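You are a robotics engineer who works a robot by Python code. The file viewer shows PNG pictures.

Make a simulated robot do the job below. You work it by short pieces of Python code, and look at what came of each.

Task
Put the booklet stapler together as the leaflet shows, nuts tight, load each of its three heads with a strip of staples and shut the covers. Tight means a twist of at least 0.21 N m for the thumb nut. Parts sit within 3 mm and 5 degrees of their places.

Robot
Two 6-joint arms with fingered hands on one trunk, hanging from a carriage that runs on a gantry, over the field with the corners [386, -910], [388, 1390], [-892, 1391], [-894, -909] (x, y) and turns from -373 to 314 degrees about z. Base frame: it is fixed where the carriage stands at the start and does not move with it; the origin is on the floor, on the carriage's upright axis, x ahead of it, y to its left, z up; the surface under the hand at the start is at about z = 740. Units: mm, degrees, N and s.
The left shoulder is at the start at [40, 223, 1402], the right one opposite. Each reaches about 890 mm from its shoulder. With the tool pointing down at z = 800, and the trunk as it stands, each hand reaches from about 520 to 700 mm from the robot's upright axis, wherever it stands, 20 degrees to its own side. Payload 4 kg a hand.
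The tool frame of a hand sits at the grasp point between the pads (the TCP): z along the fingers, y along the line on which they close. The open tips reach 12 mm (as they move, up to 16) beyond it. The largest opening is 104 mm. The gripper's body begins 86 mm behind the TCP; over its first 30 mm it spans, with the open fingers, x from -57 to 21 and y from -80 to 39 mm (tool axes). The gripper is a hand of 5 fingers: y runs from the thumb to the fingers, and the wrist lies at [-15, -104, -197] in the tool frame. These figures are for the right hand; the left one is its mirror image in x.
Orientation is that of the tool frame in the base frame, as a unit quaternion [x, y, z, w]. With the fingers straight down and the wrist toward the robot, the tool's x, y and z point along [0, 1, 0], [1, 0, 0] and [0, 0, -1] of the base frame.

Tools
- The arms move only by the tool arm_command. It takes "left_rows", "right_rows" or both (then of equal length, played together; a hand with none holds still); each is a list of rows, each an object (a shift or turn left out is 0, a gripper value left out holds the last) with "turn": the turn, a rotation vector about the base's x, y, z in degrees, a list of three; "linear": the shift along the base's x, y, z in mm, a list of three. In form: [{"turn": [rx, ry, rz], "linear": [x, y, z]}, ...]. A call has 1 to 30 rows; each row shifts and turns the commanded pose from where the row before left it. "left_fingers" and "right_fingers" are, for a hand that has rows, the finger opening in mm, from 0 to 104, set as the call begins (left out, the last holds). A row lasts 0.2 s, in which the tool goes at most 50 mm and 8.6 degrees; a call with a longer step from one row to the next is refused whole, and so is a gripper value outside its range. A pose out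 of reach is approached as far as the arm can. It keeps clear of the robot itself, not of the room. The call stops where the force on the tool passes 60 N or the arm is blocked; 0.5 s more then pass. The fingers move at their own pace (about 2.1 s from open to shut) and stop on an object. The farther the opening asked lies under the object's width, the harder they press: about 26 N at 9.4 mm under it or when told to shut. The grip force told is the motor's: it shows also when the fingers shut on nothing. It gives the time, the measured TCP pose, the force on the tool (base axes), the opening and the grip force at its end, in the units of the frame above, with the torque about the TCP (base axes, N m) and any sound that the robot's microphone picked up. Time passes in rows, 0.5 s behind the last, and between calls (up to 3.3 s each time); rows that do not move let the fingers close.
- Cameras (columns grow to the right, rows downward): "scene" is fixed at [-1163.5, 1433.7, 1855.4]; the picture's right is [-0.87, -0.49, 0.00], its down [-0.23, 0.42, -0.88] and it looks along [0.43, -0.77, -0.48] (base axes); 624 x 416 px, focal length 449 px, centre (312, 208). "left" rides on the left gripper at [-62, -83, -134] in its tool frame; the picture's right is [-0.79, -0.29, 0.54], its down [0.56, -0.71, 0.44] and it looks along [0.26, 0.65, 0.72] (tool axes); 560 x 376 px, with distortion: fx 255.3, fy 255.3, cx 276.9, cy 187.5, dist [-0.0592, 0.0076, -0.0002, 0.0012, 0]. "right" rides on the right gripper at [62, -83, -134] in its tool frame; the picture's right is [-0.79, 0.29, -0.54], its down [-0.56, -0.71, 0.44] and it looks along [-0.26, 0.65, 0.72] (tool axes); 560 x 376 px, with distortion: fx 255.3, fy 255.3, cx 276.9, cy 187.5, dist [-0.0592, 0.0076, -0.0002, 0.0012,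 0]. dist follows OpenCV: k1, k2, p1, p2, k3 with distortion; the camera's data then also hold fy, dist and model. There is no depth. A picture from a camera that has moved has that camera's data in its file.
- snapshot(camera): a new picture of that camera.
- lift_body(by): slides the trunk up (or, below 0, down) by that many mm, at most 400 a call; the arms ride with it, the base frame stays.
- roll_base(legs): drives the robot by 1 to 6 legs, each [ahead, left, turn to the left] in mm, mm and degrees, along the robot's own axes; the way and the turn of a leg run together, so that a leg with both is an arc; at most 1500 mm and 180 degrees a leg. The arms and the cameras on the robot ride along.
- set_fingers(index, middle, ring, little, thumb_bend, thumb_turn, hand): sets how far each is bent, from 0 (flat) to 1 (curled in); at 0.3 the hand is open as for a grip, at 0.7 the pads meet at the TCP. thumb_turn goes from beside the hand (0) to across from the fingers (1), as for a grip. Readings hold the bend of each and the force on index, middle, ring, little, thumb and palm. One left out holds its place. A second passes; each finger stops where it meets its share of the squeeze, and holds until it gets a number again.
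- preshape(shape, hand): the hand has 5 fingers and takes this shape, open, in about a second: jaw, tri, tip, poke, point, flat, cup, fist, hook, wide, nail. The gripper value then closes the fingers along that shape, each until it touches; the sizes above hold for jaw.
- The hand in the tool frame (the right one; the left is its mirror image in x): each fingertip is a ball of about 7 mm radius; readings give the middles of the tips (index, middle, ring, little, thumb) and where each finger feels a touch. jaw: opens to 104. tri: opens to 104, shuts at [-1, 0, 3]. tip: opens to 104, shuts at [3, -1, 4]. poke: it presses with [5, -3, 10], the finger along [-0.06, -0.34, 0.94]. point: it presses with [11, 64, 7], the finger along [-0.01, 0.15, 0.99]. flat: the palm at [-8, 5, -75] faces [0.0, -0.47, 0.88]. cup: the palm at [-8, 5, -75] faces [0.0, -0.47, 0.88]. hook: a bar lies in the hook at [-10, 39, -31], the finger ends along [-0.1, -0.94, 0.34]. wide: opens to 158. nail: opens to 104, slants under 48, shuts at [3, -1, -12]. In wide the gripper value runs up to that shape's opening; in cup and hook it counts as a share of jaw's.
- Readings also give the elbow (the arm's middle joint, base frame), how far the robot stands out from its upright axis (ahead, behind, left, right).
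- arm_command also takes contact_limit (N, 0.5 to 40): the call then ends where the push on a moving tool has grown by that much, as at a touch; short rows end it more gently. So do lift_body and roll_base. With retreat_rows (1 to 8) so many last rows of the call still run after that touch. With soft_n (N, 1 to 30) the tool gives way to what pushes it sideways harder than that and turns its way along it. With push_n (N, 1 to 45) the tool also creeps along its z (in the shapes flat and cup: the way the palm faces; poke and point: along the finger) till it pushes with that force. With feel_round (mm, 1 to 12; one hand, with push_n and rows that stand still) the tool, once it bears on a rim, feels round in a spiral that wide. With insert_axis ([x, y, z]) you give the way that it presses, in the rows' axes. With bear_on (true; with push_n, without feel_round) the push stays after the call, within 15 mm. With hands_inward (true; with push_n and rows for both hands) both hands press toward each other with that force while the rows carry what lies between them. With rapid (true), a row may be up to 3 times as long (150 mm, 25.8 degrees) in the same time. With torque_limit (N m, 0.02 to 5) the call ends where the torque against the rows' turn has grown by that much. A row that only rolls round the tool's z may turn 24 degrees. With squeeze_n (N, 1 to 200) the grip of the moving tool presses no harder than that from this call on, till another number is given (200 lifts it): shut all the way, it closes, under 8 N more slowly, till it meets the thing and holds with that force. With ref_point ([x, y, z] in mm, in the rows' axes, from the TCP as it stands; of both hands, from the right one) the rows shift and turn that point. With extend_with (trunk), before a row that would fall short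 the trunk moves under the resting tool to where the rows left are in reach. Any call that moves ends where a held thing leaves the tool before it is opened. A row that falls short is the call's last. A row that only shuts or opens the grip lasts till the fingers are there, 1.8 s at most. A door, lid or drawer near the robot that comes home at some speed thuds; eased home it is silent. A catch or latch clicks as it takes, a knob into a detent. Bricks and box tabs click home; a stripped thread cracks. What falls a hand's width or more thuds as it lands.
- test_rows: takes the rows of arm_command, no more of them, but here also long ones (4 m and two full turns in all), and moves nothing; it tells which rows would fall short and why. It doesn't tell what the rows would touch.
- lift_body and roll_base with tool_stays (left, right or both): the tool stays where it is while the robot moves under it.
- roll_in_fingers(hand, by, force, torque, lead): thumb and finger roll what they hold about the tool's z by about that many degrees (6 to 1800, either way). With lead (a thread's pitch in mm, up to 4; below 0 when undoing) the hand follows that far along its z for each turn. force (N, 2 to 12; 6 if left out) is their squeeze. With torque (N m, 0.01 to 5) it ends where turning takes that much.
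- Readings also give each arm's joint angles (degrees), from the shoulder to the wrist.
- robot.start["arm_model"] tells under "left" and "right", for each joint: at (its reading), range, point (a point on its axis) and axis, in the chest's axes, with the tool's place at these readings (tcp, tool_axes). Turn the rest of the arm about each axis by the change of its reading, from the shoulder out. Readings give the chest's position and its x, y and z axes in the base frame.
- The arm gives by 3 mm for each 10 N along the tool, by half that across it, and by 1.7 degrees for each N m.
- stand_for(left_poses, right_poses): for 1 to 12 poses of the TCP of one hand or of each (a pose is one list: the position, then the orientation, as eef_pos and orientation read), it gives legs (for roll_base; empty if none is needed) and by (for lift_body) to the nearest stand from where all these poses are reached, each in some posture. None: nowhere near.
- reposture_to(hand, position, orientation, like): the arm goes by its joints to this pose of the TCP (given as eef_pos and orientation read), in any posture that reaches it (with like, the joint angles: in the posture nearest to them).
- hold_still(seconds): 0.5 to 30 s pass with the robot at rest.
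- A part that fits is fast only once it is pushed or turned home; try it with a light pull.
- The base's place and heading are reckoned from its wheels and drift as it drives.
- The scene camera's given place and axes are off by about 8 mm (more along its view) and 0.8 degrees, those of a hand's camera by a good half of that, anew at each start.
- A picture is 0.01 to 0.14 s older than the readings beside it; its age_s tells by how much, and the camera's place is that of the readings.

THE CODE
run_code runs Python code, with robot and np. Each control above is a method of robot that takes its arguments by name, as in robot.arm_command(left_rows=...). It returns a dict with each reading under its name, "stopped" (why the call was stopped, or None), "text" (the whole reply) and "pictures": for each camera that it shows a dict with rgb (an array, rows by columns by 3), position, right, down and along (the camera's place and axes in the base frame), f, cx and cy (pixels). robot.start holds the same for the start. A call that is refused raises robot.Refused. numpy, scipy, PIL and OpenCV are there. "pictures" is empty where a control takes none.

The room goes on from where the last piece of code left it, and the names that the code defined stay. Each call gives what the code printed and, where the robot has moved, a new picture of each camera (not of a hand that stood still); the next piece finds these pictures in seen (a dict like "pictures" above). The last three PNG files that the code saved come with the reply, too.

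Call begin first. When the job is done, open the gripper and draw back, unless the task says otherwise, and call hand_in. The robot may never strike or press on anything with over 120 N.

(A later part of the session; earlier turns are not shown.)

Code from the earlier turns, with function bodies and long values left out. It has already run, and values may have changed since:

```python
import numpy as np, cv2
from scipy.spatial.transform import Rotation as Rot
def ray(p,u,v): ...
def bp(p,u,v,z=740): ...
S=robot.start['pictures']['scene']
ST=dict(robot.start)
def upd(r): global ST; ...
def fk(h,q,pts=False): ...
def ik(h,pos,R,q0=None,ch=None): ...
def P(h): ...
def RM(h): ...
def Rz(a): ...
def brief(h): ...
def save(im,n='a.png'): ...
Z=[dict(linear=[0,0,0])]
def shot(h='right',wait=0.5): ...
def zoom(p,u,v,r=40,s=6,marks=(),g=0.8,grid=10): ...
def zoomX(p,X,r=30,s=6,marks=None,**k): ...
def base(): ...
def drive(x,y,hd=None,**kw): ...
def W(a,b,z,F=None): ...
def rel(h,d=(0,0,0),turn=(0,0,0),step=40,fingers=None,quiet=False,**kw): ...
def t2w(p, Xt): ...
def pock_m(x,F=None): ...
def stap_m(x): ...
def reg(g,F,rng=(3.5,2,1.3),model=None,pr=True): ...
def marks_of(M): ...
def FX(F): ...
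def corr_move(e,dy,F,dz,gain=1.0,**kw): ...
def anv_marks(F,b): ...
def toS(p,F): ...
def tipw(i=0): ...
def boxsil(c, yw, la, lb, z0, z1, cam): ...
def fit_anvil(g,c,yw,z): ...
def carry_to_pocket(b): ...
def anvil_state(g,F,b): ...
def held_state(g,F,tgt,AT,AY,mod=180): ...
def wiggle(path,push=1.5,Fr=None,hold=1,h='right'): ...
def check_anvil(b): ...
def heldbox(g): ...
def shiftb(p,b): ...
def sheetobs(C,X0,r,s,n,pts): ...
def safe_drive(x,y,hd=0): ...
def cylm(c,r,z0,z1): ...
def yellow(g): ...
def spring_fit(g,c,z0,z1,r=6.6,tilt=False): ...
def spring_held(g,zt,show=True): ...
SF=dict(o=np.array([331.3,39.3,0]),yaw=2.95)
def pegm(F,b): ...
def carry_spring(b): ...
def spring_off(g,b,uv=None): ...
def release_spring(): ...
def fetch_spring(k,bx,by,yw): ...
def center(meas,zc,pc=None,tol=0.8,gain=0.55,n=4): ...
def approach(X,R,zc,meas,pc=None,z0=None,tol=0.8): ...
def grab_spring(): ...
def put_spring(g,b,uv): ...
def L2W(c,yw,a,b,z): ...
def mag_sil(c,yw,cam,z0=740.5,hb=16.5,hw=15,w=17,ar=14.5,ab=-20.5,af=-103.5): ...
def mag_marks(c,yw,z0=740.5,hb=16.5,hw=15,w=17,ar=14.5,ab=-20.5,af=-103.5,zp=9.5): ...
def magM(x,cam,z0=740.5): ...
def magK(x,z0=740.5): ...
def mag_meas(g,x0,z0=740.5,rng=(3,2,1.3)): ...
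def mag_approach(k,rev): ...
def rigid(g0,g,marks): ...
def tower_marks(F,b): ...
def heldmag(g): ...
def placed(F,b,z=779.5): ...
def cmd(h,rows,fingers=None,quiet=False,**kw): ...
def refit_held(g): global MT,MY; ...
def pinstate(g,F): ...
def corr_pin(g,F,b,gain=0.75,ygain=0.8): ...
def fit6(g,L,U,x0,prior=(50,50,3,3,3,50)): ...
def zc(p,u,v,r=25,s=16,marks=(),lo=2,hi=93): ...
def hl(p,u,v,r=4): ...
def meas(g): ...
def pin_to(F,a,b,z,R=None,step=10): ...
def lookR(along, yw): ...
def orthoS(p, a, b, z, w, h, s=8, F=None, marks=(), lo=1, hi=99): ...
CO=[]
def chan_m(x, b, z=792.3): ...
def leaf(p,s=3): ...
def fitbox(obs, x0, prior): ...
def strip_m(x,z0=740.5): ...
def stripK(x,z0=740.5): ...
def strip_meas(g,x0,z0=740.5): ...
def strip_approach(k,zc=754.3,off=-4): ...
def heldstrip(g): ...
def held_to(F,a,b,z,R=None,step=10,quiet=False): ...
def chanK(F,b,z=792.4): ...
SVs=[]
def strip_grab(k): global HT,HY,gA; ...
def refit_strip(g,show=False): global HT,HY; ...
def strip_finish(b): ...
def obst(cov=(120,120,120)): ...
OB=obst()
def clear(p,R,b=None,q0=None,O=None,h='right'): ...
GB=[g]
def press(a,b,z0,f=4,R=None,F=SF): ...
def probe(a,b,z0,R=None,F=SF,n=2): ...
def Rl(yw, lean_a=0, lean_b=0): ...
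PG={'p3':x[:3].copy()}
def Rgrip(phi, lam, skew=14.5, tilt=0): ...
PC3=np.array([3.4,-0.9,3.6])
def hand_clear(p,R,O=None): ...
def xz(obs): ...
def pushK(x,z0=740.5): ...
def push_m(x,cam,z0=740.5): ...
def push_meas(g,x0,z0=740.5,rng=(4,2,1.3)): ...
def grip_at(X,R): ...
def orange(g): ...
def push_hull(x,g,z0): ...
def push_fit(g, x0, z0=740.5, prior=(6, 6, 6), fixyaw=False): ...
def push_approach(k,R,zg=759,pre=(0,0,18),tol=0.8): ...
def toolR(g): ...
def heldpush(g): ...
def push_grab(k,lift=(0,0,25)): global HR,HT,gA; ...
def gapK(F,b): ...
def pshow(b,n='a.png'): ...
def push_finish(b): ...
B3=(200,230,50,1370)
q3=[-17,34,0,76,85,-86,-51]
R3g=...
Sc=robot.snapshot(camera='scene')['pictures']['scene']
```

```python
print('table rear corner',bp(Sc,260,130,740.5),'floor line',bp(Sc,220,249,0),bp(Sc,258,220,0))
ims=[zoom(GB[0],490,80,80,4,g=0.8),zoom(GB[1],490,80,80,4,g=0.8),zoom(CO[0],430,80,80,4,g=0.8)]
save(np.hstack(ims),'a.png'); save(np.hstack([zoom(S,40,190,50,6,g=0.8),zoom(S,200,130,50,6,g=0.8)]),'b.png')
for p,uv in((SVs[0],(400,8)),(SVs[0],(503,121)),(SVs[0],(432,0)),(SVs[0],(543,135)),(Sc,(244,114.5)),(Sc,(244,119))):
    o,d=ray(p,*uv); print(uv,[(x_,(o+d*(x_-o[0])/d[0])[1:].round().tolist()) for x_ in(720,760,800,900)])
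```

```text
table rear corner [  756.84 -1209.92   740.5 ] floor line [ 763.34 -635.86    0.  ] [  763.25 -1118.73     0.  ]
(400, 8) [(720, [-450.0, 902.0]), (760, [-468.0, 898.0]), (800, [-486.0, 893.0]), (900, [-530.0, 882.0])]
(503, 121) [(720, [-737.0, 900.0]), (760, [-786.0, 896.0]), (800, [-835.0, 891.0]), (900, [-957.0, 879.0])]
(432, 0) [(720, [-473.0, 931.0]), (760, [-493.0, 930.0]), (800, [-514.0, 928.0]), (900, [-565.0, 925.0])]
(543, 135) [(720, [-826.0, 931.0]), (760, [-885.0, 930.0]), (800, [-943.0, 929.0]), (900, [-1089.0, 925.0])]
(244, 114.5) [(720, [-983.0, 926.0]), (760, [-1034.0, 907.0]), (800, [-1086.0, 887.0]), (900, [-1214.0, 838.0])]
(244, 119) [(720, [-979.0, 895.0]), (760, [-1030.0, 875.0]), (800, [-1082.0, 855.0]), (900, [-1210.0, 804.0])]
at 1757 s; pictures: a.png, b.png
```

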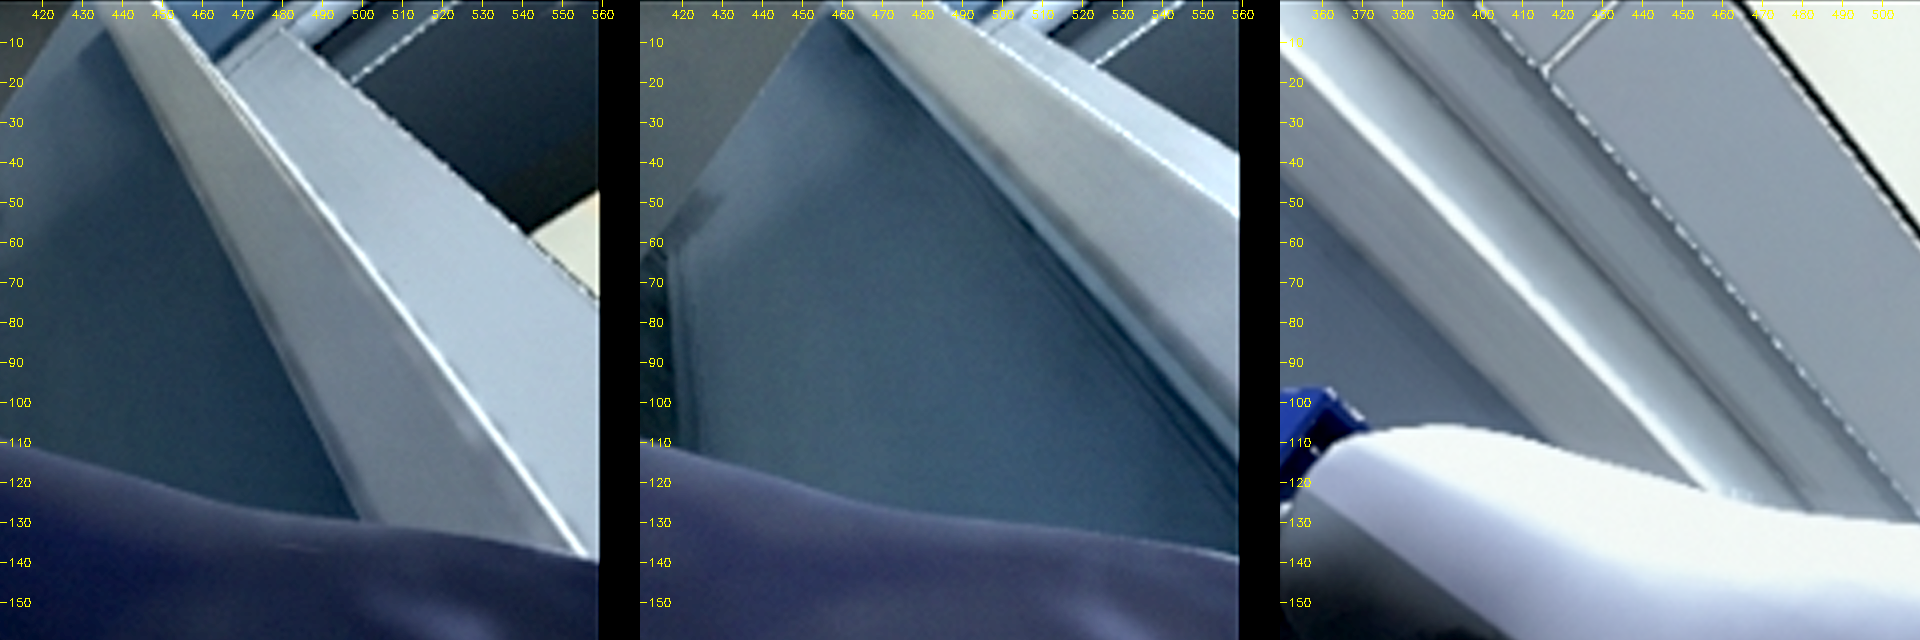

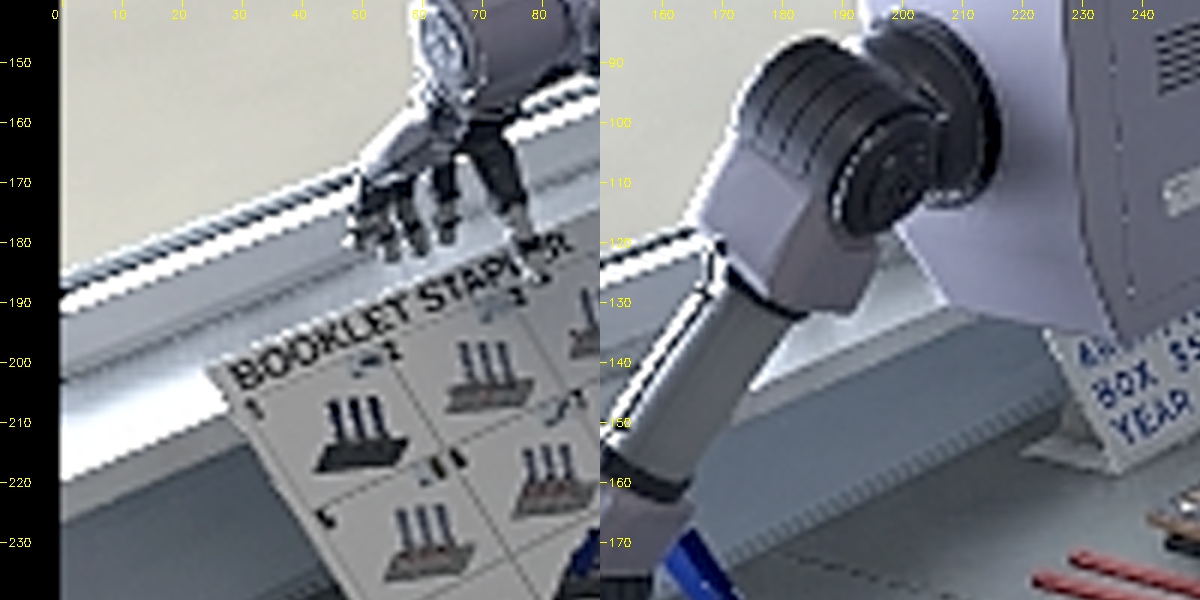

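```python
print('top',xz([(GB[0],448,0),(GB[0],556,137),(GB[1],484,0),(GB[1],560,54),(SVs[0],432,0),(SVs[0],543,135),(CO[0],350,13),(CO[0],457,121)]))
print('bot',xz([(GB[0],436,8),(GB[0],500,129),(GB[1],460,5),(GB[1],560,107),(SVs[0],400,8),(SVs[0],503,121),(CO[0],350,42),(CO[0],416,108)]))
print('sash',xz([(GB[0],497,20),(GB[0],560,75),(SVs[0],474,0),(SVs[0],537,86),(CO[0],416,18),(CO[0],508,127)]))
R3g=Rgrip(PG['p3'][2]+90,42,17.5); p=grip_at([557.6,132.3,758.5],R3g); ch=(np.array([200,230,1370.]),Rz(50)); q,e=ik('right',p,R3g,q0=q3,ch=ch); J=ch[0]+(ch[1]@fk('right',q,True)[2].T).T; print(J.round(),p+R3g@np.array([-15,-104,-197]),[R3g.T@(j-p) for j in J[4:]])
```

```text
top (array([747.46, 928.95]), [3.1, -1.7, 0.5, 0.1, -1.0, -1.5, 1.8, -1.2])
bot (array([754.14, 896.98]), [3.4, -1.5, 3.4, -3.0, -1.6, 0.6, -1.0, -0.4])
sash (array([832.17, 969.68]), [-1.3, -2.3, 3.5, 2.6, -2.0, -0.6])
[[ 342.  163. 1370.]
 [ 397.  117. 1370.]
 [ 422.   52. 1295.]
 [ 499.  -80. 1106.]
 [ 565.  -30. 1044.]
 [ 709.   75.  917.]
 [ 678.   97.  878.]] [709.14  75.23 916.58] [array([ 171.67, -217.39, -176.95]), array([ -15.03, -104.45, -197.27]), array([ -14.99,  -71.32, -153.29])]
at 1757 s; pictures: none, as the robot has not moved
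```

```python
OB['wall']=np.array([[x,y,z] for x,z in((780,750),(780,780),(780,810),(780,840),(780,870),(746,895),(746,912),(746,930),(770,930),(800,930),(820,960),(820,1000),(820,1050),(820,1100),(820,1200)) for y in np.arange(-500,400,12)],float)
X=np.r_[PG['p3'][:2],757.]; res=[]
for k in(1,2):
  for dphi in(-12,0,12):
    phi=PG['p3'][2]+90*k+dphi
    for lam in (range(10,56,5) if k==1 else range(-65,-15,5)):
      for tilt in(-20,-10,0,10,20):
        R=Rgrip(phi,lam,17.5 if k==1 else 13,tilt); o=hand_clear(X-R@PC3,R); t=o.pop('tab')
        if t[0]>4: res.append((min(v[0] for v in o.values()),k,dphi,lam,tilt,{a:v for a,v in o.items() if v[0]<60},t,(X+R@np.array([-15,-104,-197])).round()))
res.sort(key=lambda t:-t[0])
for r_ in res[:22]: print(r_)
```

```text
(34, 2, -12, -60, 10, {'covL': (48, 'h2'), 'covC': (34, 'h5'), 'leaf': (44, 'h0'), 'wall': (34, 'h15')}, (7, 'h16'), array([666., -30., 865.]))
(30, 2, -12, -55, 10, {'covL': (45, 'h5'), 'covC': (30, 'h4'), 'leaf': (44, 'h0'), 'wall': (35, 'h15')}, (16, 'h1'), array([663., -22., 879.]))
(29, 2, 12, -40, 20, {'covL': (31, 'h5'), 'covC': (30, 'h5'), 'leaf': (44, 'h8'), 'wall': (29, 'h15')}, (15, 'h1'), array([668.,  44., 929.]))
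(28, 2, -12, -65, 20, {'covL': (48, 'h2'), 'covC': (28, 'h5'), 'covR': (56, 'h14'), 'leaf': (45, 'h0'), 'wall': (49, 'h15')}, (5, 'h16'), array([653., -39., 864.]))
(27, 2, -12, -50, 10, {'covL': (38, 'h5'), 'covC': (27, 'h4'), 'covR': (58, 'h14'), 'leaf': (44, 'h0'), 'wall': (38, 'h15')}, (18, 'h1'), array([659., -13., 893.]))
(27, 2, 0, -50, 20, {'covL': (40, 'h5'), 'covC': (27, 'h5'), 'leaf': (48, 'h0'), 'wall': (34, 'h15')}, (12, 'h1'), array([663.,   3., 905.]))
(26, 2, 0, -55, 20, {'covL': (48, 'h8'), 'covC': (30, 'h5'), 'leaf': (48, 'h0'), 'wall': (26, 'h15')}, (10, 'h1'), array([671.,  -4., 892.]))
(26, 2, 0, -45, 20, {'covL': (31, 'h5'), 'covC': (26, 'h4'), 'covR': (57, 'h14'), 'leaf': (47, 'h8'), 'wall': (43, 'h15')}, (13, 'h1'), array([656.,  12., 918.]))
(25, 1, -12, 30, -20, {'covC': (25, 'h16'), 'covR': (34, 'h16'), 'leaf': (36, 'h2'), 'wall': (31, 'h15')}, (19, 'h10'), array([661., -14., 890.]))
(25, 2, -12, -45, 10, {'covL': (31, 'h5'), 'covC': (25, 'h4'), 'covR': (57, 'h14'), 'leaf': (41, 'h8'), 'wall': (42, 'h15')}, (19, 'h1'), array([655.,  -2., 906.]))
(25, 2, -12, -40, 10, {'covL': (25, 'h5'), 'covC': (25, 'h13'), 'covR': (58, 'h14'), 'leaf': (34, 'h8'), 'wall': (46, 'h15')}, (21, 'h1'), array([652.,  10., 918.]))
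(24, 1, 0, 20, -20, {'covC': (24, 'h16'), 'covR': (30, 'h16'), 'leaf': (24, 'h2'), 'wall': (32, 'h15')}, (19, 'h10'), array([660.,  -4., 901.]))
(24, 2, -12, -60, 20, {'covL': (46, 'h2'), 'covC': (24, 'h5'), 'covR': (49, 'h14'), 'leaf': (45, 'h0'), 'wall': (52, 'h15')}, (9, 'h1'), array([647., -33., 878.]))
(24, 2, 0, -35, 10, {'covL': (24, 'h5'), 'covC': (30, 'h4'), 'leaf': (29, 'h8'), 'wall': (28, 'h15')}, (22, 'h1'), array([669.,  44., 929.]))
(23, 2, 12, -30, 10, {'covL': (23, 'h5'), 'covC': (34, 'h4'), 'leaf': (25, 'h8'), 'wall': (23, 'h15')}, (23, 'h1'), array([676.,  80., 939.]))
(22, 2, 0, -40, 10, {'covL': (30, 'h5'), 'covC': (31, 'h4'), 'leaf': (36, 'h8'), 'wall': (22, 'h15')}, (21, 'h1'), array([675.,  32., 918.]))
(22, 2, 12, -35, 20, {'covL': (22, 'h5'), 'covC': (26, 'h13'), 'leaf': (39, 'h8'), 'wall': (41, 'h15')}, (16, 'h1'), array([658.,  53., 940.]))
(21, 2, -12, -55, 20, {'covL': (38, 'h5'), 'covC': (21, 'h5'), 'covR': (44, 'h14'), 'leaf': (45, 'h0'), 'wall': (57, 'h15')}, (10, 'h1'), array([640., -25., 892.]))
(21, 2, 0, -40, 20, {'covL': (23, 'h5'), 'covC': (21, 'h13'), 'covR': (56, 'h14'), 'leaf': (41, 'h8'), 'wall': (50, 'h15')}, (15, 'h1'), array([648.,  23., 929.]))
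(20, 2, -12, -50, 20, {'covL': (30, 'h5'), 'covC': (20, 'h4'), 'covR': (40, 'h15'), 'leaf': (45, 'h0')}, (12, 'h1'), array([634., -16., 905.]))
(20, 2, -12, -35, 0, {'covL': (33, 'h4'), 'covC': (36, 'h4'), 'leaf': (27, 'h8'), 'wall': (20, 'h15')}, (22, 'h10'), array([677.,  26., 913.]))
(20, 2, -12, -35, 10, {'covL': (20, 'h5'), 'covC': (23, 'h13'), 'leaf': (27, 'h8'), 'wall': (49, 'h15')}, (22, 'h1'), array([648.,  23., 929.]))
at 1757 s; pictures: none, as the robot has not moved
```

```python
res=[]
for dphi,lam,tilt in((-5,-45,13),):
    R=Rgrip(PG['p3'][2]+180+dphi,lam,13,tilt); p=X-R@PC3; print(hand_clear(p,R))
    for hd in(20,40,60,80):
        for bx in(150,220,290,350):
            for by in(-150,-50,50,150):
              for tz in(1250,1330,1410):
                q,e,mg,el,o=clear(p,R,(bx,by,hd,tz),q0=[-25,30,0,105,90,-80,-145])
                if e<1 and mg>8: res.append((min(v[0] for v in o.values()),(bx,by,hd,tz),q,mg,el,{a:v for a,v in o.items() if v[0]<70}))
res.sort(key=lambda t:(-t[0],-t[3])); print(len(res))
for r_ in res[:16]: print(r_)
```

```text
{'covL': (32, 'h5'), 'covC': (27, 'h4'), 'covR': (62, 'h14'), 'leaf': (43, 'h8'), 'wall': (34, 'h15'), 'sign': (541, 'h15'), 'tab': (17, 'h1')}
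47
(27, (220, -150, 80, 1330), [-25.0, 31.0, 0.0, 106.0, 81.0, -52.0, -138.0], 30, [603.0, -278.0, 1050.0], {'covL': (32, 'h5'), 'covC': (27, 'h4'), 'covR': (50, 'fore'), 'leaf': (43, 'h8'), 'wall': (29, 'fore')})
(27, (290, -150, 80, 1330), [-27.0, 17.0, 0.0, 112.0, 66.0, -57.0, -134.0], 26, [596.0, -287.0, 1023.0], {'covL': (32, 'h5'), 'covC': (27, 'h4'), 'covR': (47, 'fore'), 'leaf': (43, 'h8'), 'wall': (29, 'fore')})
(27, (150, -150, 80, 1250), [-32.0, 58.0, 0.0, 113.0, 104.0, -39.0, -137.0], 25, [652.0, -269.0, 1079.0], {'covL': (32, 'h5'), 'covC': (27, 'h4'), 'covR': (60, 'fore'), 'leaf': (43, 'h8'), 'wall': (29, 'fore')})
(27, (150, -150, 80, 1330), [-23.0, 41.0, 0.0, 97.0, 96.0, -52.0, -147.0], 21, [586.0, -259.0, 1078.0], {'covL': (32, 'h5'), 'covC': (27, 'h4'), 'covR': (46, 'fore'), 'leaf': (43, 'h8'), 'wall': (29, 'fore')})
(27, (290, -50, 80, 1330), [-44.0, 25.0, 0.0, 118.0, 75.0, -46.0, -142.0], 20, [629.0, -264.0, 1084.0], {'covL': (32, 'h5'), 'covC': (27, 'h4'), 'covR': (56, 'fore'), 'leaf': (43, 'h8'), 'wall': (29, 'fore')})
(27, (220, -50, 80, 1330), [-43.0, 41.0, 0.0, 112.0, 95.0, -39.0, -149.0], 19, [643.0, -240.0, 1120.0], {'covL': (32, 'h5'), 'covC': (27, 'h4'), 'covR': (60, 'fore'), 'leaf': (43, 'h8'), 'wall': (29, 'fore')})
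(27, (290, -150, 80, 1410), [-21.0, 13.0, 0.0, 93.0, 71.0, -55.0, -150.0], 18, [580.0, -252.0, 1086.0], {'covL': (32, 'h5'), 'covC': (27, 'h4'), 'covR': (45, 'fore'), 'leaf': (43, 'h8'), 'wall': (29, 'fore')})
(27, (350, -150, 80, 1330), [-28.0, 4.0, 0.0, 114.0, 54.0, -62.0, -136.0], 18, [578.0, -286.0, 1013.0], {'covL': (32, 'h5'), 'covC': (27, 'h4'), 'covR': (42, 'fore'), 'leaf': (43, 'h8'), 'wall': (29, 'fore')})
(27, (350, -150, 80, 1410), [-22.0, 4.0, 0.0, 96.0, 61.0, -56.0, -149.0], 18, [582.0, -255.0, 1081.0], {'covL': (32, 'h5'), 'covC': (27, 'h4'), 'covR': (45, 'fore'), 'leaf': (43, 'h8'), 'wall': (29, 'fore')})
(27, (350, -50, 80, 1330), [-44.0, 10.0, 0.0, 121.0, 62.0, -53.0, -142.0], 17, [600.0, -269.0, 1065.0], {'covL': (32, 'h5'), 'covC': (27, 'h4'), 'covR': (49, 'fore'), 'leaf': (43, 'h8'), 'wall': (29, 'fore')})
(27, (150, 50, 60, 1250), [-37.0, 61.0, 0.0, 116.0, 109.0, -49.0, -152.0], 16, [586.0, -244.0, 1100.0], {'covL': (32, 'h5'), 'covC': (27, 'h4'), 'covR': (48, 'fore'), 'leaf': (43, 'h8'), 'wall': (29, 'fore')})
(27, (220, -50, 60, 1250), [-22.0, 27.0, 0.0, 122.0, 75.0, -75.0, -133.0], 16, [523.0, -280.0, 954.0], {'covL': (32, 'h5'), 'covC': (27, 'h4'), 'covR': (27, 'fore'), 'leaf': (43, 'h8'), 'wall': (29, 'fore')})
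(27, (290, 50, 60, 1330), [-39.0, 22.0, 0.0, 118.0, 73.0, -66.0, -152.0], 16, [525.0, -243.0, 1062.0], {'covL': (32, 'h5'), 'covC': (27, 'h4'), 'covR': (28, 'fore'), 'leaf': (43, 'h8'), 'wall': (29, 'fore')})
(27, (220, -150, 80, 1250), [-32.0, 43.0, 0.0, 122.0, 81.0, -45.0, -123.0], 16, [661.0, -296.0, 1022.0], {'covL': (32, 'h5'), 'covC': (27, 'h4'), 'covR': (61, 'fore'), 'leaf': (43, 'h8'), 'wall': (29, 'fore')})
(27, (220, 50, 60, 1330), [-34.0, 34.0, 0.0, 111.0, 86.0, -63.0, -153.0], 15, [531.0, -239.0, 1075.0], {'covL': (32, 'h5'), 'covC': (27, 'h4'), 'covR': (31, 'fore'), 'leaf': (43, 'h8'), 'wall': (29, 'fore')})
(27, (220, -150, 80, 1410), [-18.0, 23.0, 0.0, 87.0, 83.0, -55.0, -154.0], 14, [569.0, -239.0, 1099.0], {'covL': (32, 'h5'), 'covC': (27, 'h4'), 'covR': (43, 'fore'), 'leaf': (43, 'h8'), 'wall': (29, 'fore')})
at 1757 s; pictures: none, as the robot has not moved
```

```python
R3g=Rgrip(PG['p3'][2]+175,-45,13,13); q3=[-25,31,0,106,81,-52,-138]
print(R3g.round(2),R3g@np.array([62,-83,-134]),R3g@np.array([-0.26,0.65,0.72]))
def rep(Xw,b,R=None,th=60):
    R=R3g if R is None else R
    q,e,mg,el,o=clear(grip_at(Xw,R),R,b,q0=q3); print(Xw,b,q,e,mg,el,{k:v for k,v in o.items() if v[0]<th},hand_clear(grip_at(Xw,R),R)['tab'])
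for x_,z_ in((560,765),(565,775)):
  for y in(-200,-140,-100,-60,-20,20,60,100,132):
    rep([x_,y,z_],(220,-150+min(0,y-40),80,1330),th=40)
rep([440,-230,800],(100,-420,80,1365)); rep([300,-230,900],(-40,-420,80,1465))
```

```text
[[ 0.11 -0.99 -0.02]
 [-0.68 -0.09  0.72]
 [-0.72 -0.06 -0.69]] [  91.85 -132.12   52.89] [-0.69  0.64 -0.35]
[560, -200, 765] (220, -390, 80, 1330) [-43.0, 42.0, 0.0, 113.0, 95.0, -38.0, -147.0] 0.0 21 [649.0, -577.0, 1123.0] {'wall': (26, 'fore')} (25, 'h1')
[560, -140, 765] (220, -330, 80, 1330) [-43.0, 42.0, 0.0, 113.0, 95.0, -38.0, -147.0] 0.0 21 [649.0, -517.0, 1123.0] {'wall': (26, 'fore')} (25, 'h1')
[560, -100, 765] (220, -290, 80, 1330) [-43.0, 42.0, 0.0, 113.0, 95.0, -38.0, -147.0] 0.0 21 [649.0, -477.0, 1123.0] {'wall': (26, 'fore')} (25, 'h1')
[560, -60, 765] (220, -250, 80, 1330) [-43.0, 42.0, 0.0, 113.0, 95.0, -38.0, -147.0] 0.0 21 [649.0, -437.0, 1123.0] {'wall': (26, 'fore')} (25, 'h1')
[560, -20, 765] (220, -210, 80, 1330) [-43.0, 42.0, 0.0, 113.0, 95.0, -38.0, -147.0] 0.0 21 [649.0, -397.0, 1123.0] {'covR': (16, 'h5'), 'wall': (26, 'fore')} (25, 'h1')
[560, 20, 765] (220, -170, 80, 1330) [-43.0, 42.0, 0.0, 113.0, 95.0, -38.0, -147.0] 0.0 21 [649.0, -357.0, 1123.0] {'covR': (16, 'h5'), 'wall': (26, 'fore')} (25, 'h1')
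[560, 60, 765] (220, -150, 80, 1330) [-39.0, 40.0, 0.0, 112.0, 91.0, -41.0, -144.0] 0.0 24 [640.0, -328.0, 1107.0] {'covC': (21, 'h5'), 'covR': (27, 'h4'), 'wall': (26, 'fore')} (25, 'h1')
[560, 100, 765] (220, -150, 80, 1330) [-32.0, 36.0, 0.0, 110.0, 85.0, -47.0, -139.0] 0.0 28 [623.0, -304.0, 1077.0] {'covC': (20, 'h5'), 'wall': (26, 'fore')} (25, 'h1')
[560, 132, 765] (220, -150, 80, 1330) [-26.0, 32.0, 0.0, 108.0, 81.0, -52.0, -137.0] 0.0 30 [610.0, -281.0, 1055.0] {'covL': (30, 'h5'), 'covC': (25, 'h4'), 'wall': (26, 'fore')} (25, 'h1')
[565, -200, 775] (220, -390, 80, 1330) [-44.0, 46.0, 0.0, 115.0, 97.0, -36.0, -147.0] 0.0 21 [664.0, -575.0, 1136.0] {'wall': (21, 'fore')} (35, 'h1')
[565, -140, 775] (220, -330, 80, 1330) [-44.0, 46.0, 0.0, 115.0, 97.0, -36.0, -147.0] 0.0 21 [664.0, -515.0, 1136.0] {'wall': (21, 'fore')} (35, 'h1')
[565, -100, 775] (220, -290, 80, 1330) [-44.0, 46.0, 0.0, 115.0, 97.0, -36.0, -147.0] 0.0 21 [664.0, -475.0, 1136.0] {'wall': (21, 'fore')} (35, 'h1')
[565, -60, 775] (220, -250, 80, 1330) [-44.0, 46.0, 0.0, 115.0, 97.0, -36.0, -147.0] 0.0 21 [664.0, -435.0, 1136.0] {'covR': (39, 'h8'), 'wall': (21, 'fore')} (35, 'h1')
[565, -20, 775] (220, -210, 80, 1330) [-44.0, 46.0, 0.0, 115.0, 97.0, -36.0, -147.0] 0.0 21 [664.0, -395.0, 1136.0] {'covR': (15, 'h5'), 'wall': (21, 'fore')} (35, 'h1')
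[565, 20, 775] (220, -170, 80, 1330) [-44.0, 46.0, 0.0, 115.0, 97.0, -36.0, -147.0] 0.0 21 [664.0, -355.0, 1136.0] {'covR': (15, 'h5'), 'wall': (21, 'fore')} (35, 'h1')
[565, 60, 775] (220, -150, 80, 1330) [-40.0, 43.0, 0.0, 114.0, 93.0, -39.0, -143.0] 0.0 24 [654.0, -327.0, 1119.0] {'covC': (20, 'h5'), 'covR': (26, 'h4'), 'wall': (21, 'fore')} (35, 'h1')
[565, 100, 775] (220, -150, 80, 1330) [-33.0, 38.0, 0.0, 112.0, 86.0, -46.0, -138.0] 0.0 26 [635.0, -306.0, 1086.0] {'covC': (18, 'h5'), 'wall': (21, 'fore')} (35, 'h1')
[565, 132, 775] (220, -150, 80, 1330) [-27.0, 34.0, 0.0, 109.0, 82.0, -51.0, -135.0] 0.0 29 [621.0, -283.0, 1063.0] {'covL': (29, 'h5'), 'covC': (23, 'h4'), 'wall': (21, 'fore')} (35, 'h1')
[440, -230, 800] (100, -420, 80, 1365) [-43.0, 42.0, 0.0, 113.0, 95.0, -38.0, -147.0] 0.0 21 [529.0, -607.0, 1158.0] {} (60, 'h1')
[300, -230, 900] (-40, -420, 80, 1465) [-43.0, 42.0, 0.0, 113.0, 95.0, -38.0, -147.0] 0.0 21 [389.0, -607.0, 1258.0] {} (160, 'h1')
at 1757 s; pictures: none, as the robot has not moved
```

```python
cmd('right',Z*5,fingers=36,quiet=True)
upd(robot.lift_body(by=200))
r=upd(robot.roll_base(legs=[[0,0,80-base()[2]]])); print(base(),P('right'),P('left'),r['stopped'])
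b=base(); Rc=Rz(b[2]-80)@R3g; pc_=np.r_[b[:2],0]+Rz(b[2]-80)@(grip_at([560,-200,765],R3g)-[220,-390,0])+[0,0,ST['chest position'][2]-1330]
q,e=ik('right',pc_,Rc,q0=q3); print(pc_,q,e)
r=upd(robot.reposture_to(hand='right',position=pc_.tolist(),orientation=Rot.from_matrix(Rc).as_quat().tolist(),like=q.tolist())); print(brief('right'),ST['right_joint angles'],ST['right_elbow'],ST['chest position'])
```

```text
[-151.6   405.5    80.18] [ 343.2  799.4 1035.1] [-488.1  935.5 1253. ] None
[186.6  596.22 920.38] [ -42.56   42.45    0.    113.24   94.57  -38.37 -147.04] 2.04796801438921e-13
right t=1770.5 p=[186.5 596.6 920.6] F=[-0.7, -0.5, 0.1] T=[-0.02, 0.0, -0.02] gap=34.6 gf=0.0 ff=[0.0, 0.0, 0.1, 0.1, 0.0, 0.0] stop=None [-42.7, 42.2, 0.0, 113.4, 93.9, -38.3, -146.6] [276.1, 222.8, 1272.3] [-151.6, 405.5, 1480.5]
at 1771 s; pictures: scene, right, left
```

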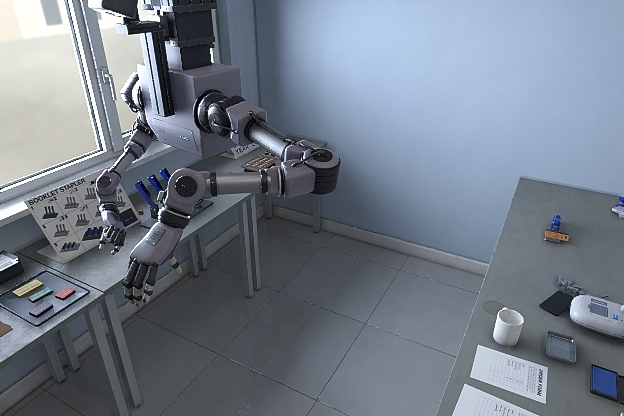

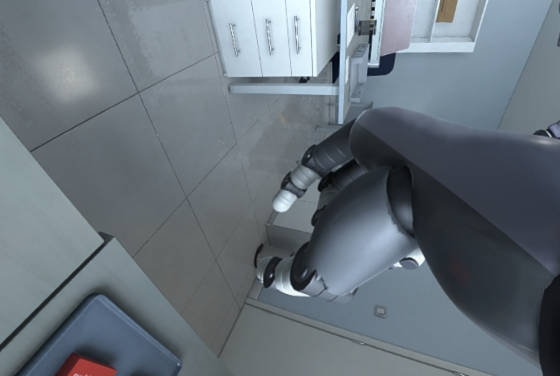

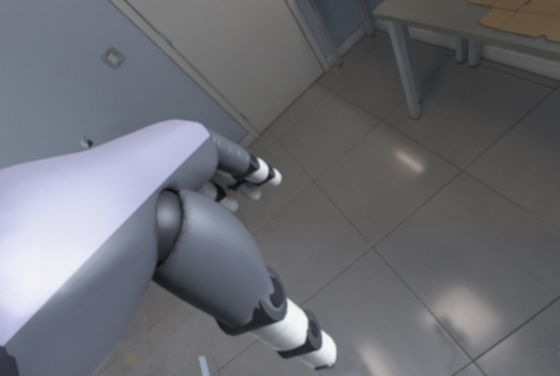

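```python
drive(-151,-400)
drive(130,-400)
r=upd(robot.lift_body(by=-120)); print(P('right'),r['stopped'])
g=shot(); print(clear(P('right'),RM('right'),q0=ST['right_joint angles']))
def stapK(F):
    M=[np.array([W(a,b,753.3,F) for a,b in((-28,175),(147,175),(147,-175),(-28,-175),(-28,175))])]
    for b in(85,0,-85):
        M.append(np.array([W(126.5,b-18.5,812,F)])); M.append(np.array([W(101,b-13,786,F)]))
        M.append(np.array([W(126.5,b-13,812,F),W(206,b-13,933,F)]))
    return M
save(zoom(g,280,188,188,2,marks=stapK(SF)+pushK(PG['p3']),g=0.7,grid=50),'a.png')
```

```text
base [-149.7  -398.7    80.37] R [ 188.4 -205.9  920.3] L [-487.8  129.9 1252.5] None 
base [ 134.5  -398.7    80.26] R [ 470.  -207.5  919.6] L [-205.9  128.3 1253. ] None 
[ 469.8 -209.8  800.5] None
([-43.0, 41.0, 0.0, 113.0, 94.0, -39.0, -147.0], np.float64(0.0), 21, [559.0, -586.0, 1154.0], {'covL': (310, 'h9'), 'covC': (225, 'h9'), 'covR': (140, 'h9'), 'leaf': (374, 'h9'), 'wall': (117, 'fore'), 'sign': (103, 'fore')})
at 1780 s; pictures: scene, right, left, a.png
```

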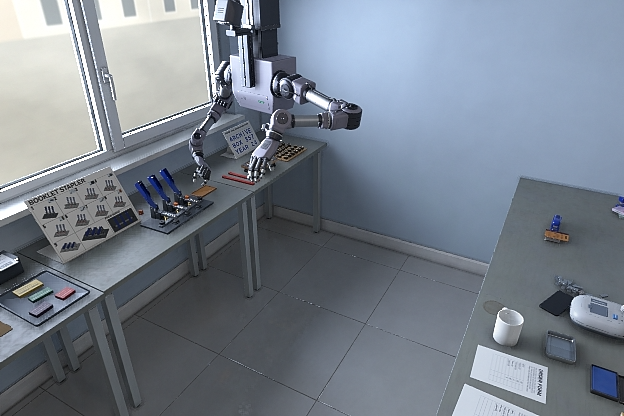

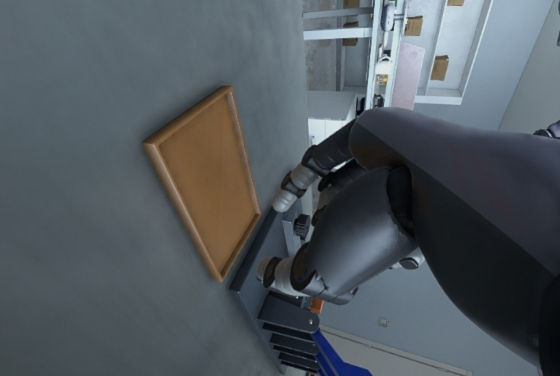

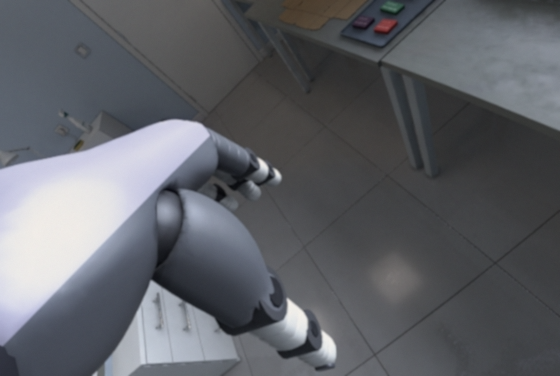

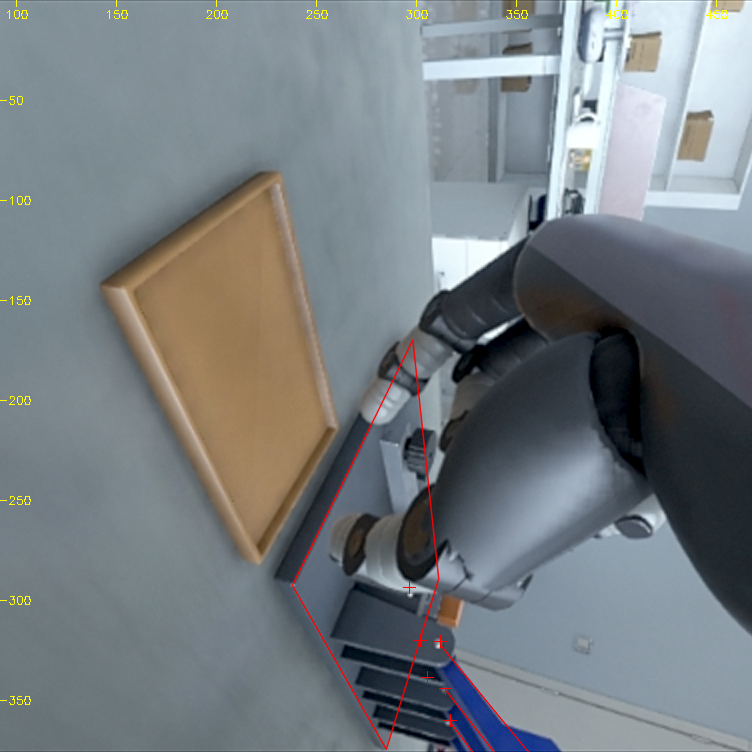

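```python
gx=(P('right')+RM('right')@PC3); print(gx)
b=base(); drive(b[0]+559-gx[0],b[1]+40,contact_limit=4)
r=upd(robot.lift_body(by=float(767-(P('right')+RM('right')@PC3)[2]),contact_limit=3)); print(P('right')+RM('right')@PC3,r['stopped'])
g=shot(); print(clear(P('right'),RM('right'),q0=ST['right_joint angles']))
Sc=robot.snapshot(camera='scene')['pictures']['scene']
save(zoom(Sc,175,165,60,7,g=0.7),'a.png')
```

```text
[ 471.2  -209.35  795.42]
base [ 220.4  -362.1    80.22] R [ 557.8 -171.6  800.8] L [-116.8  166.2 1132.9] None 
[ 558.5  -172.05  765.22] None
([-42.0, 41.0, 0.0, 112.0, 94.0, -39.0, -148.0], np.float64(0.0), 20, [644.0, -548.0, 1124.0], {'covL': (289, 'h0'), 'covC': (206, 'h0'), 'covR': (126, 'h0'), 'leaf': (339, 'h9'), 'wall': (28, 'fore'), 'sign': (104, 'fore')})
at 1785 s; pictures: scene, right, left, a.png
```

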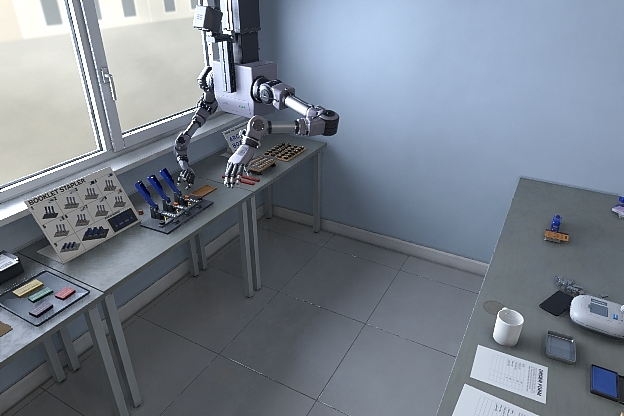

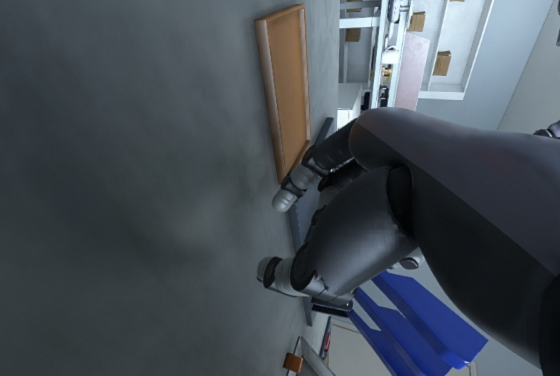

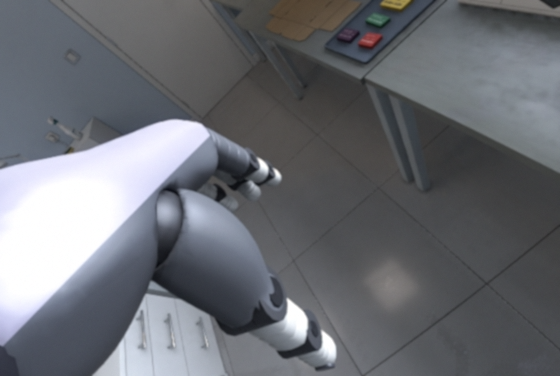

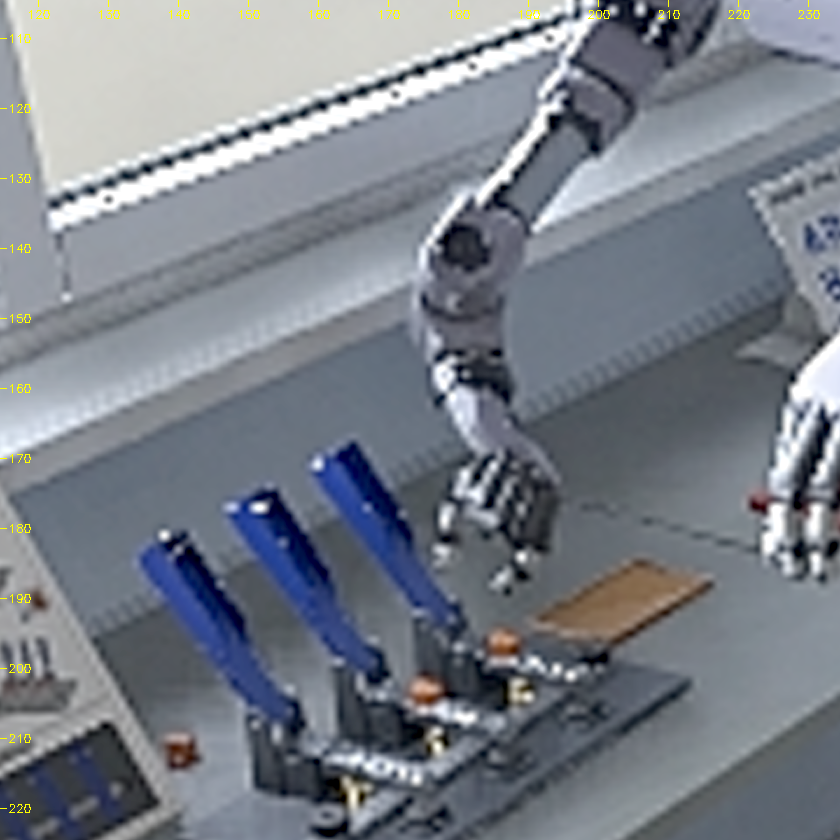

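```python
b=base(); r=drive(b[0]+2,-250,contact_limit=2.5)
ims=[zoom(robot.snapshot(camera='scene')['pictures']['scene'],160,180,45,7,g=0.7)]
if not r['stopped']:
    b=base(); r=drive(b[0],-160,contact_limit=2.5)
    ims.append(zoom(robot.snapshot(camera='scene')['pictures']['scene'],160,180,45,7,g=0.7))
print(brief('right')); print(clear(P('right'),RM('right'),q0=ST['right_joint angles']))
g=shot(); save(np.hstack(ims),'a.png')
save(zoomX(g,np.r_[PG['p3'][:2],752],40,8,marks=pushK(PG['p3']),g=0.6),'b.png')
```

```text
base [ 222.3  -250.7    80.14] R [559.4 -59.3 770.1] L [-113.9  277.9 1102.4] None 
base [ 222.   -160.5    80.22] R [558.3  30.4 771.5] L [-116.4  369.6 1103.8] None 
right t=1790.6 p=[558.3  30.4 771.5] F=[0.4, 0.4, 0.2] T=[0.05, 0.0, 0.01] gap=34.6 gf=0.0 ff=[0.0, 0.1, 0.0, 0.0, 0.1, 0.0] stop=None
([-42.0, 41.0, 0.0, 113.0, 93.0, -39.0, -147.0], np.float64(0.0), 21, [645.0, -346.0, 1123.0], {'covL': (103, 'h8'), 'covC': (37, 'h5'), 'covR': (17, 'h4'), 'leaf': (142, 'h0'), 'wall': (27, 'fore'), 'sign': (227, 'upper')})
at 1791 s; pictures: scene, right, left, a.png, b.png
```

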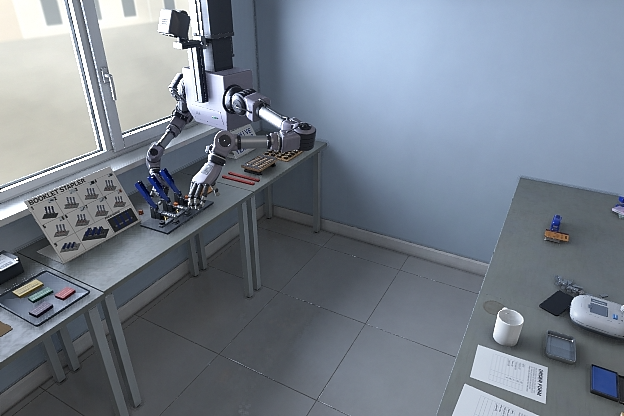

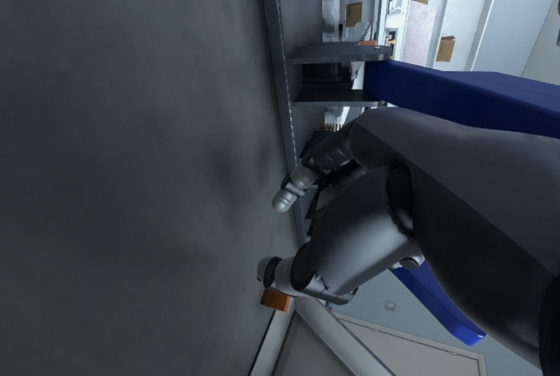

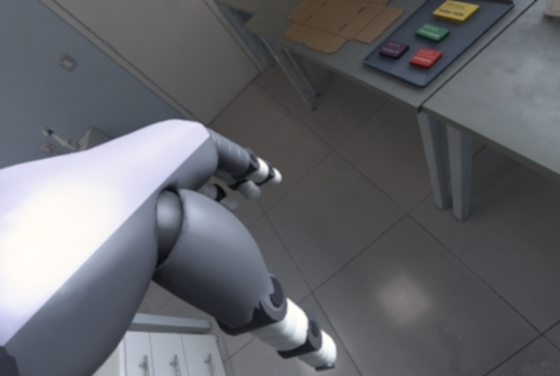

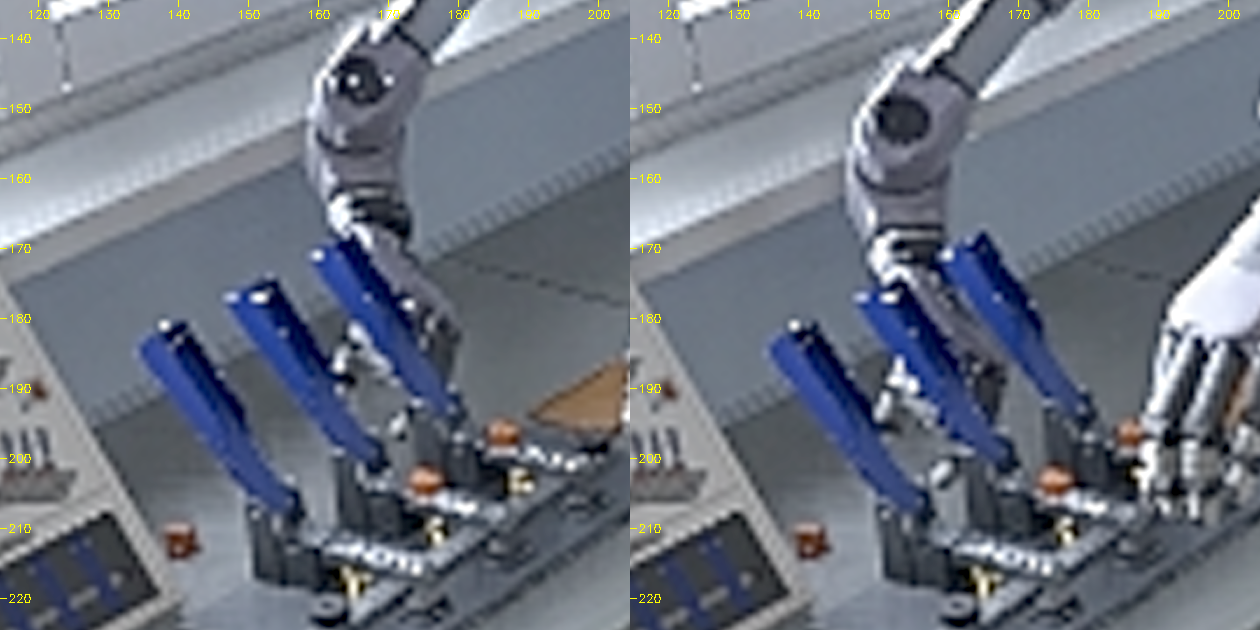

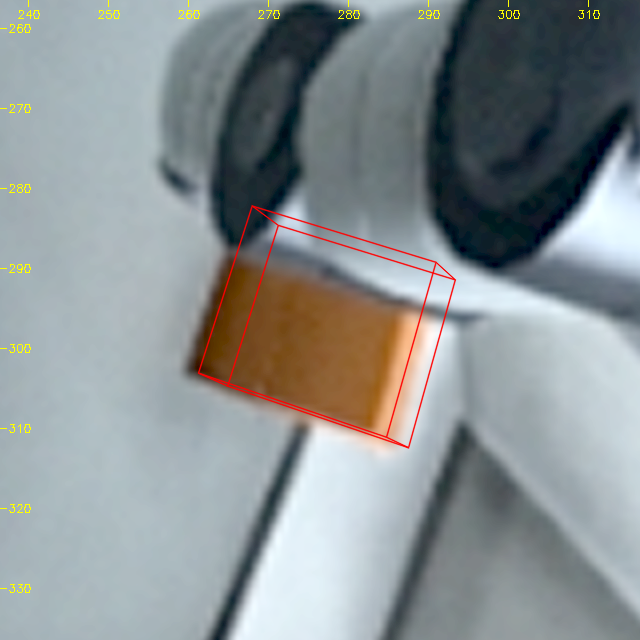

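```python
din=Rz(PG['p3'][2]+90)[:,0]
Xp=np.r_[PG['p3'][:2],757.5]
Rn=RM('right'); print(Rot.from_matrix(Rn@R3g.T).as_rotvec(degrees=True))
print(clear(grip_at(Xp-30*din+[0,0,3],Rn),Rn,q0=ST['right_joint angles']))
rel('right',grip_at(Xp-30*din+[-2,0,3],Rn)-P('right'),step=4,contact_limit=2.5)
g=shot(); print(t2w(g,PC3),[(P('right')+RM('right')@np.array(ST['right_fingertips'][i])).round(1) for i in(0,4)])
save(zoom(g,275,240,55,8,marks=pushK(PG['p3']),g=0.6),'a.png')
```

```text
[-0.12 -0.09 -0.  ]
([-28.0, 34.0, 0.0, 106.0, 85.0, -49.0, -140.0], np.float64(0.0), 28, [618.0, -299.0, 1071.0], {'covL': (55, 'h5'), 'covC': (28, 'h5'), 'covR': (53, 'h14'), 'leaf': (71, 'h8'), 'wall': (19, 'fore'), 'sign': (241, 'upper')})
right t=1795.3 p=[563.8 104.6 766.4] F=[0.3, 0.1, 0.4] T=[-0.04, 0.0, 0.0] gap=34.6 gf=0.0 ff=[0.0, 0.0, 0.0, 0.0, 0.0, 0.0] stop=None right joints allow a turn about the tool's z of: [70.0, -60.0]
[565.53 104.39 761.64] [array([540.8,  99.6, 756.6]), array([588.8, 109.3, 766.2])]
at 1796 s; pictures: scene, right, a.png
```

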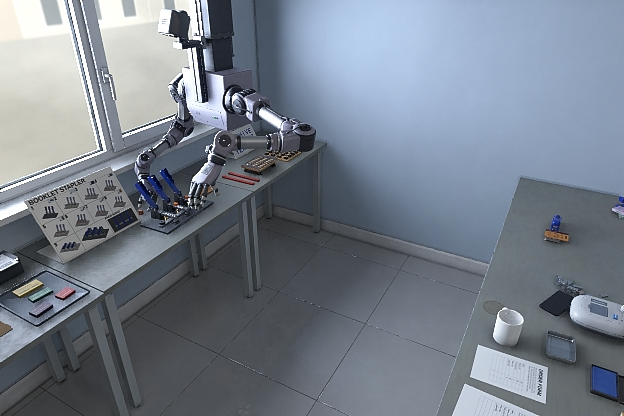

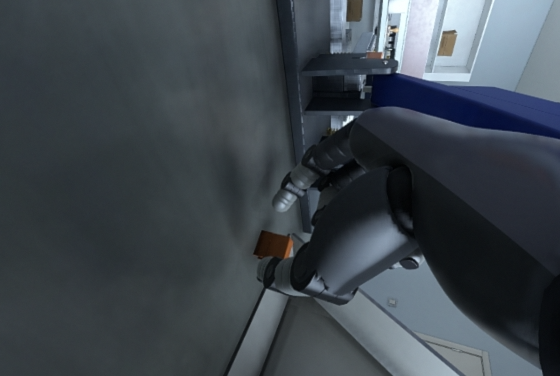

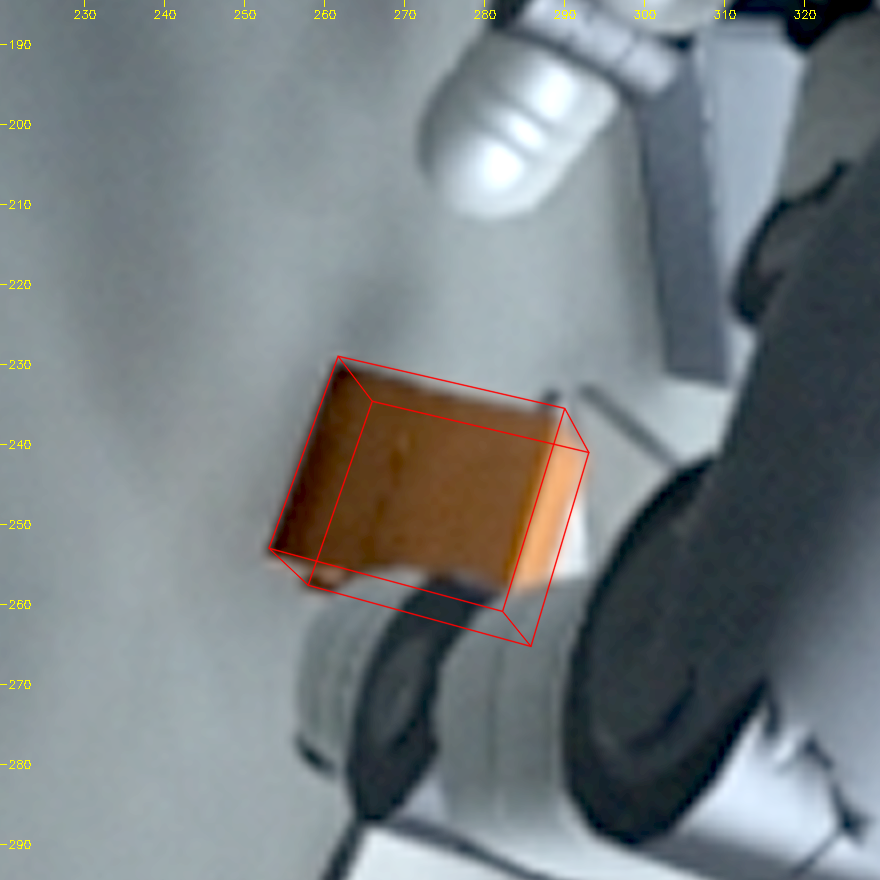

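```python
Xp=np.r_[PG['p3'][:2]+[0.4,0.3],757.2]
e=Xp-(t2w(g,PC3)+P('right')+RM('right')@PC3)/2
rel('right',e,step=2,contact_limit=2)
g=shot(); print(t2w(g,PC3),[(P('right')+RM('right')@np.array(ST['right_fingertips'][i])).round(1) for i in(0,4)])
print(push_fit(g,PG['p3'],prior=(2,2,2)))
save(zoom(g,278,230,45,9,marks=pushK(PG['p3'])+[t2w(g,PC3)],g=0.6),'a.png')
```

```text
right t=1799.2 p=[557.6 132.5 761.2] F=[0.1, -0.7, 0.5] T=[-0.01, -0.01, 0.02] gap=34.6 gf=0.0 ff=[0.0, 0.1, 0.0, 0.0, 0.0, 0.0] stop=None right joints allow a turn about the tool's z of: [80.0, -60.0]
[559.6  131.82 757.66] [array([534.4, 127.6, 751.2]), array([582.4, 137.3, 760.8])]
(array([558.83, 130.42,  19.53]), 0.62)
at 1800 s; pictures: scene, right, a.png
```

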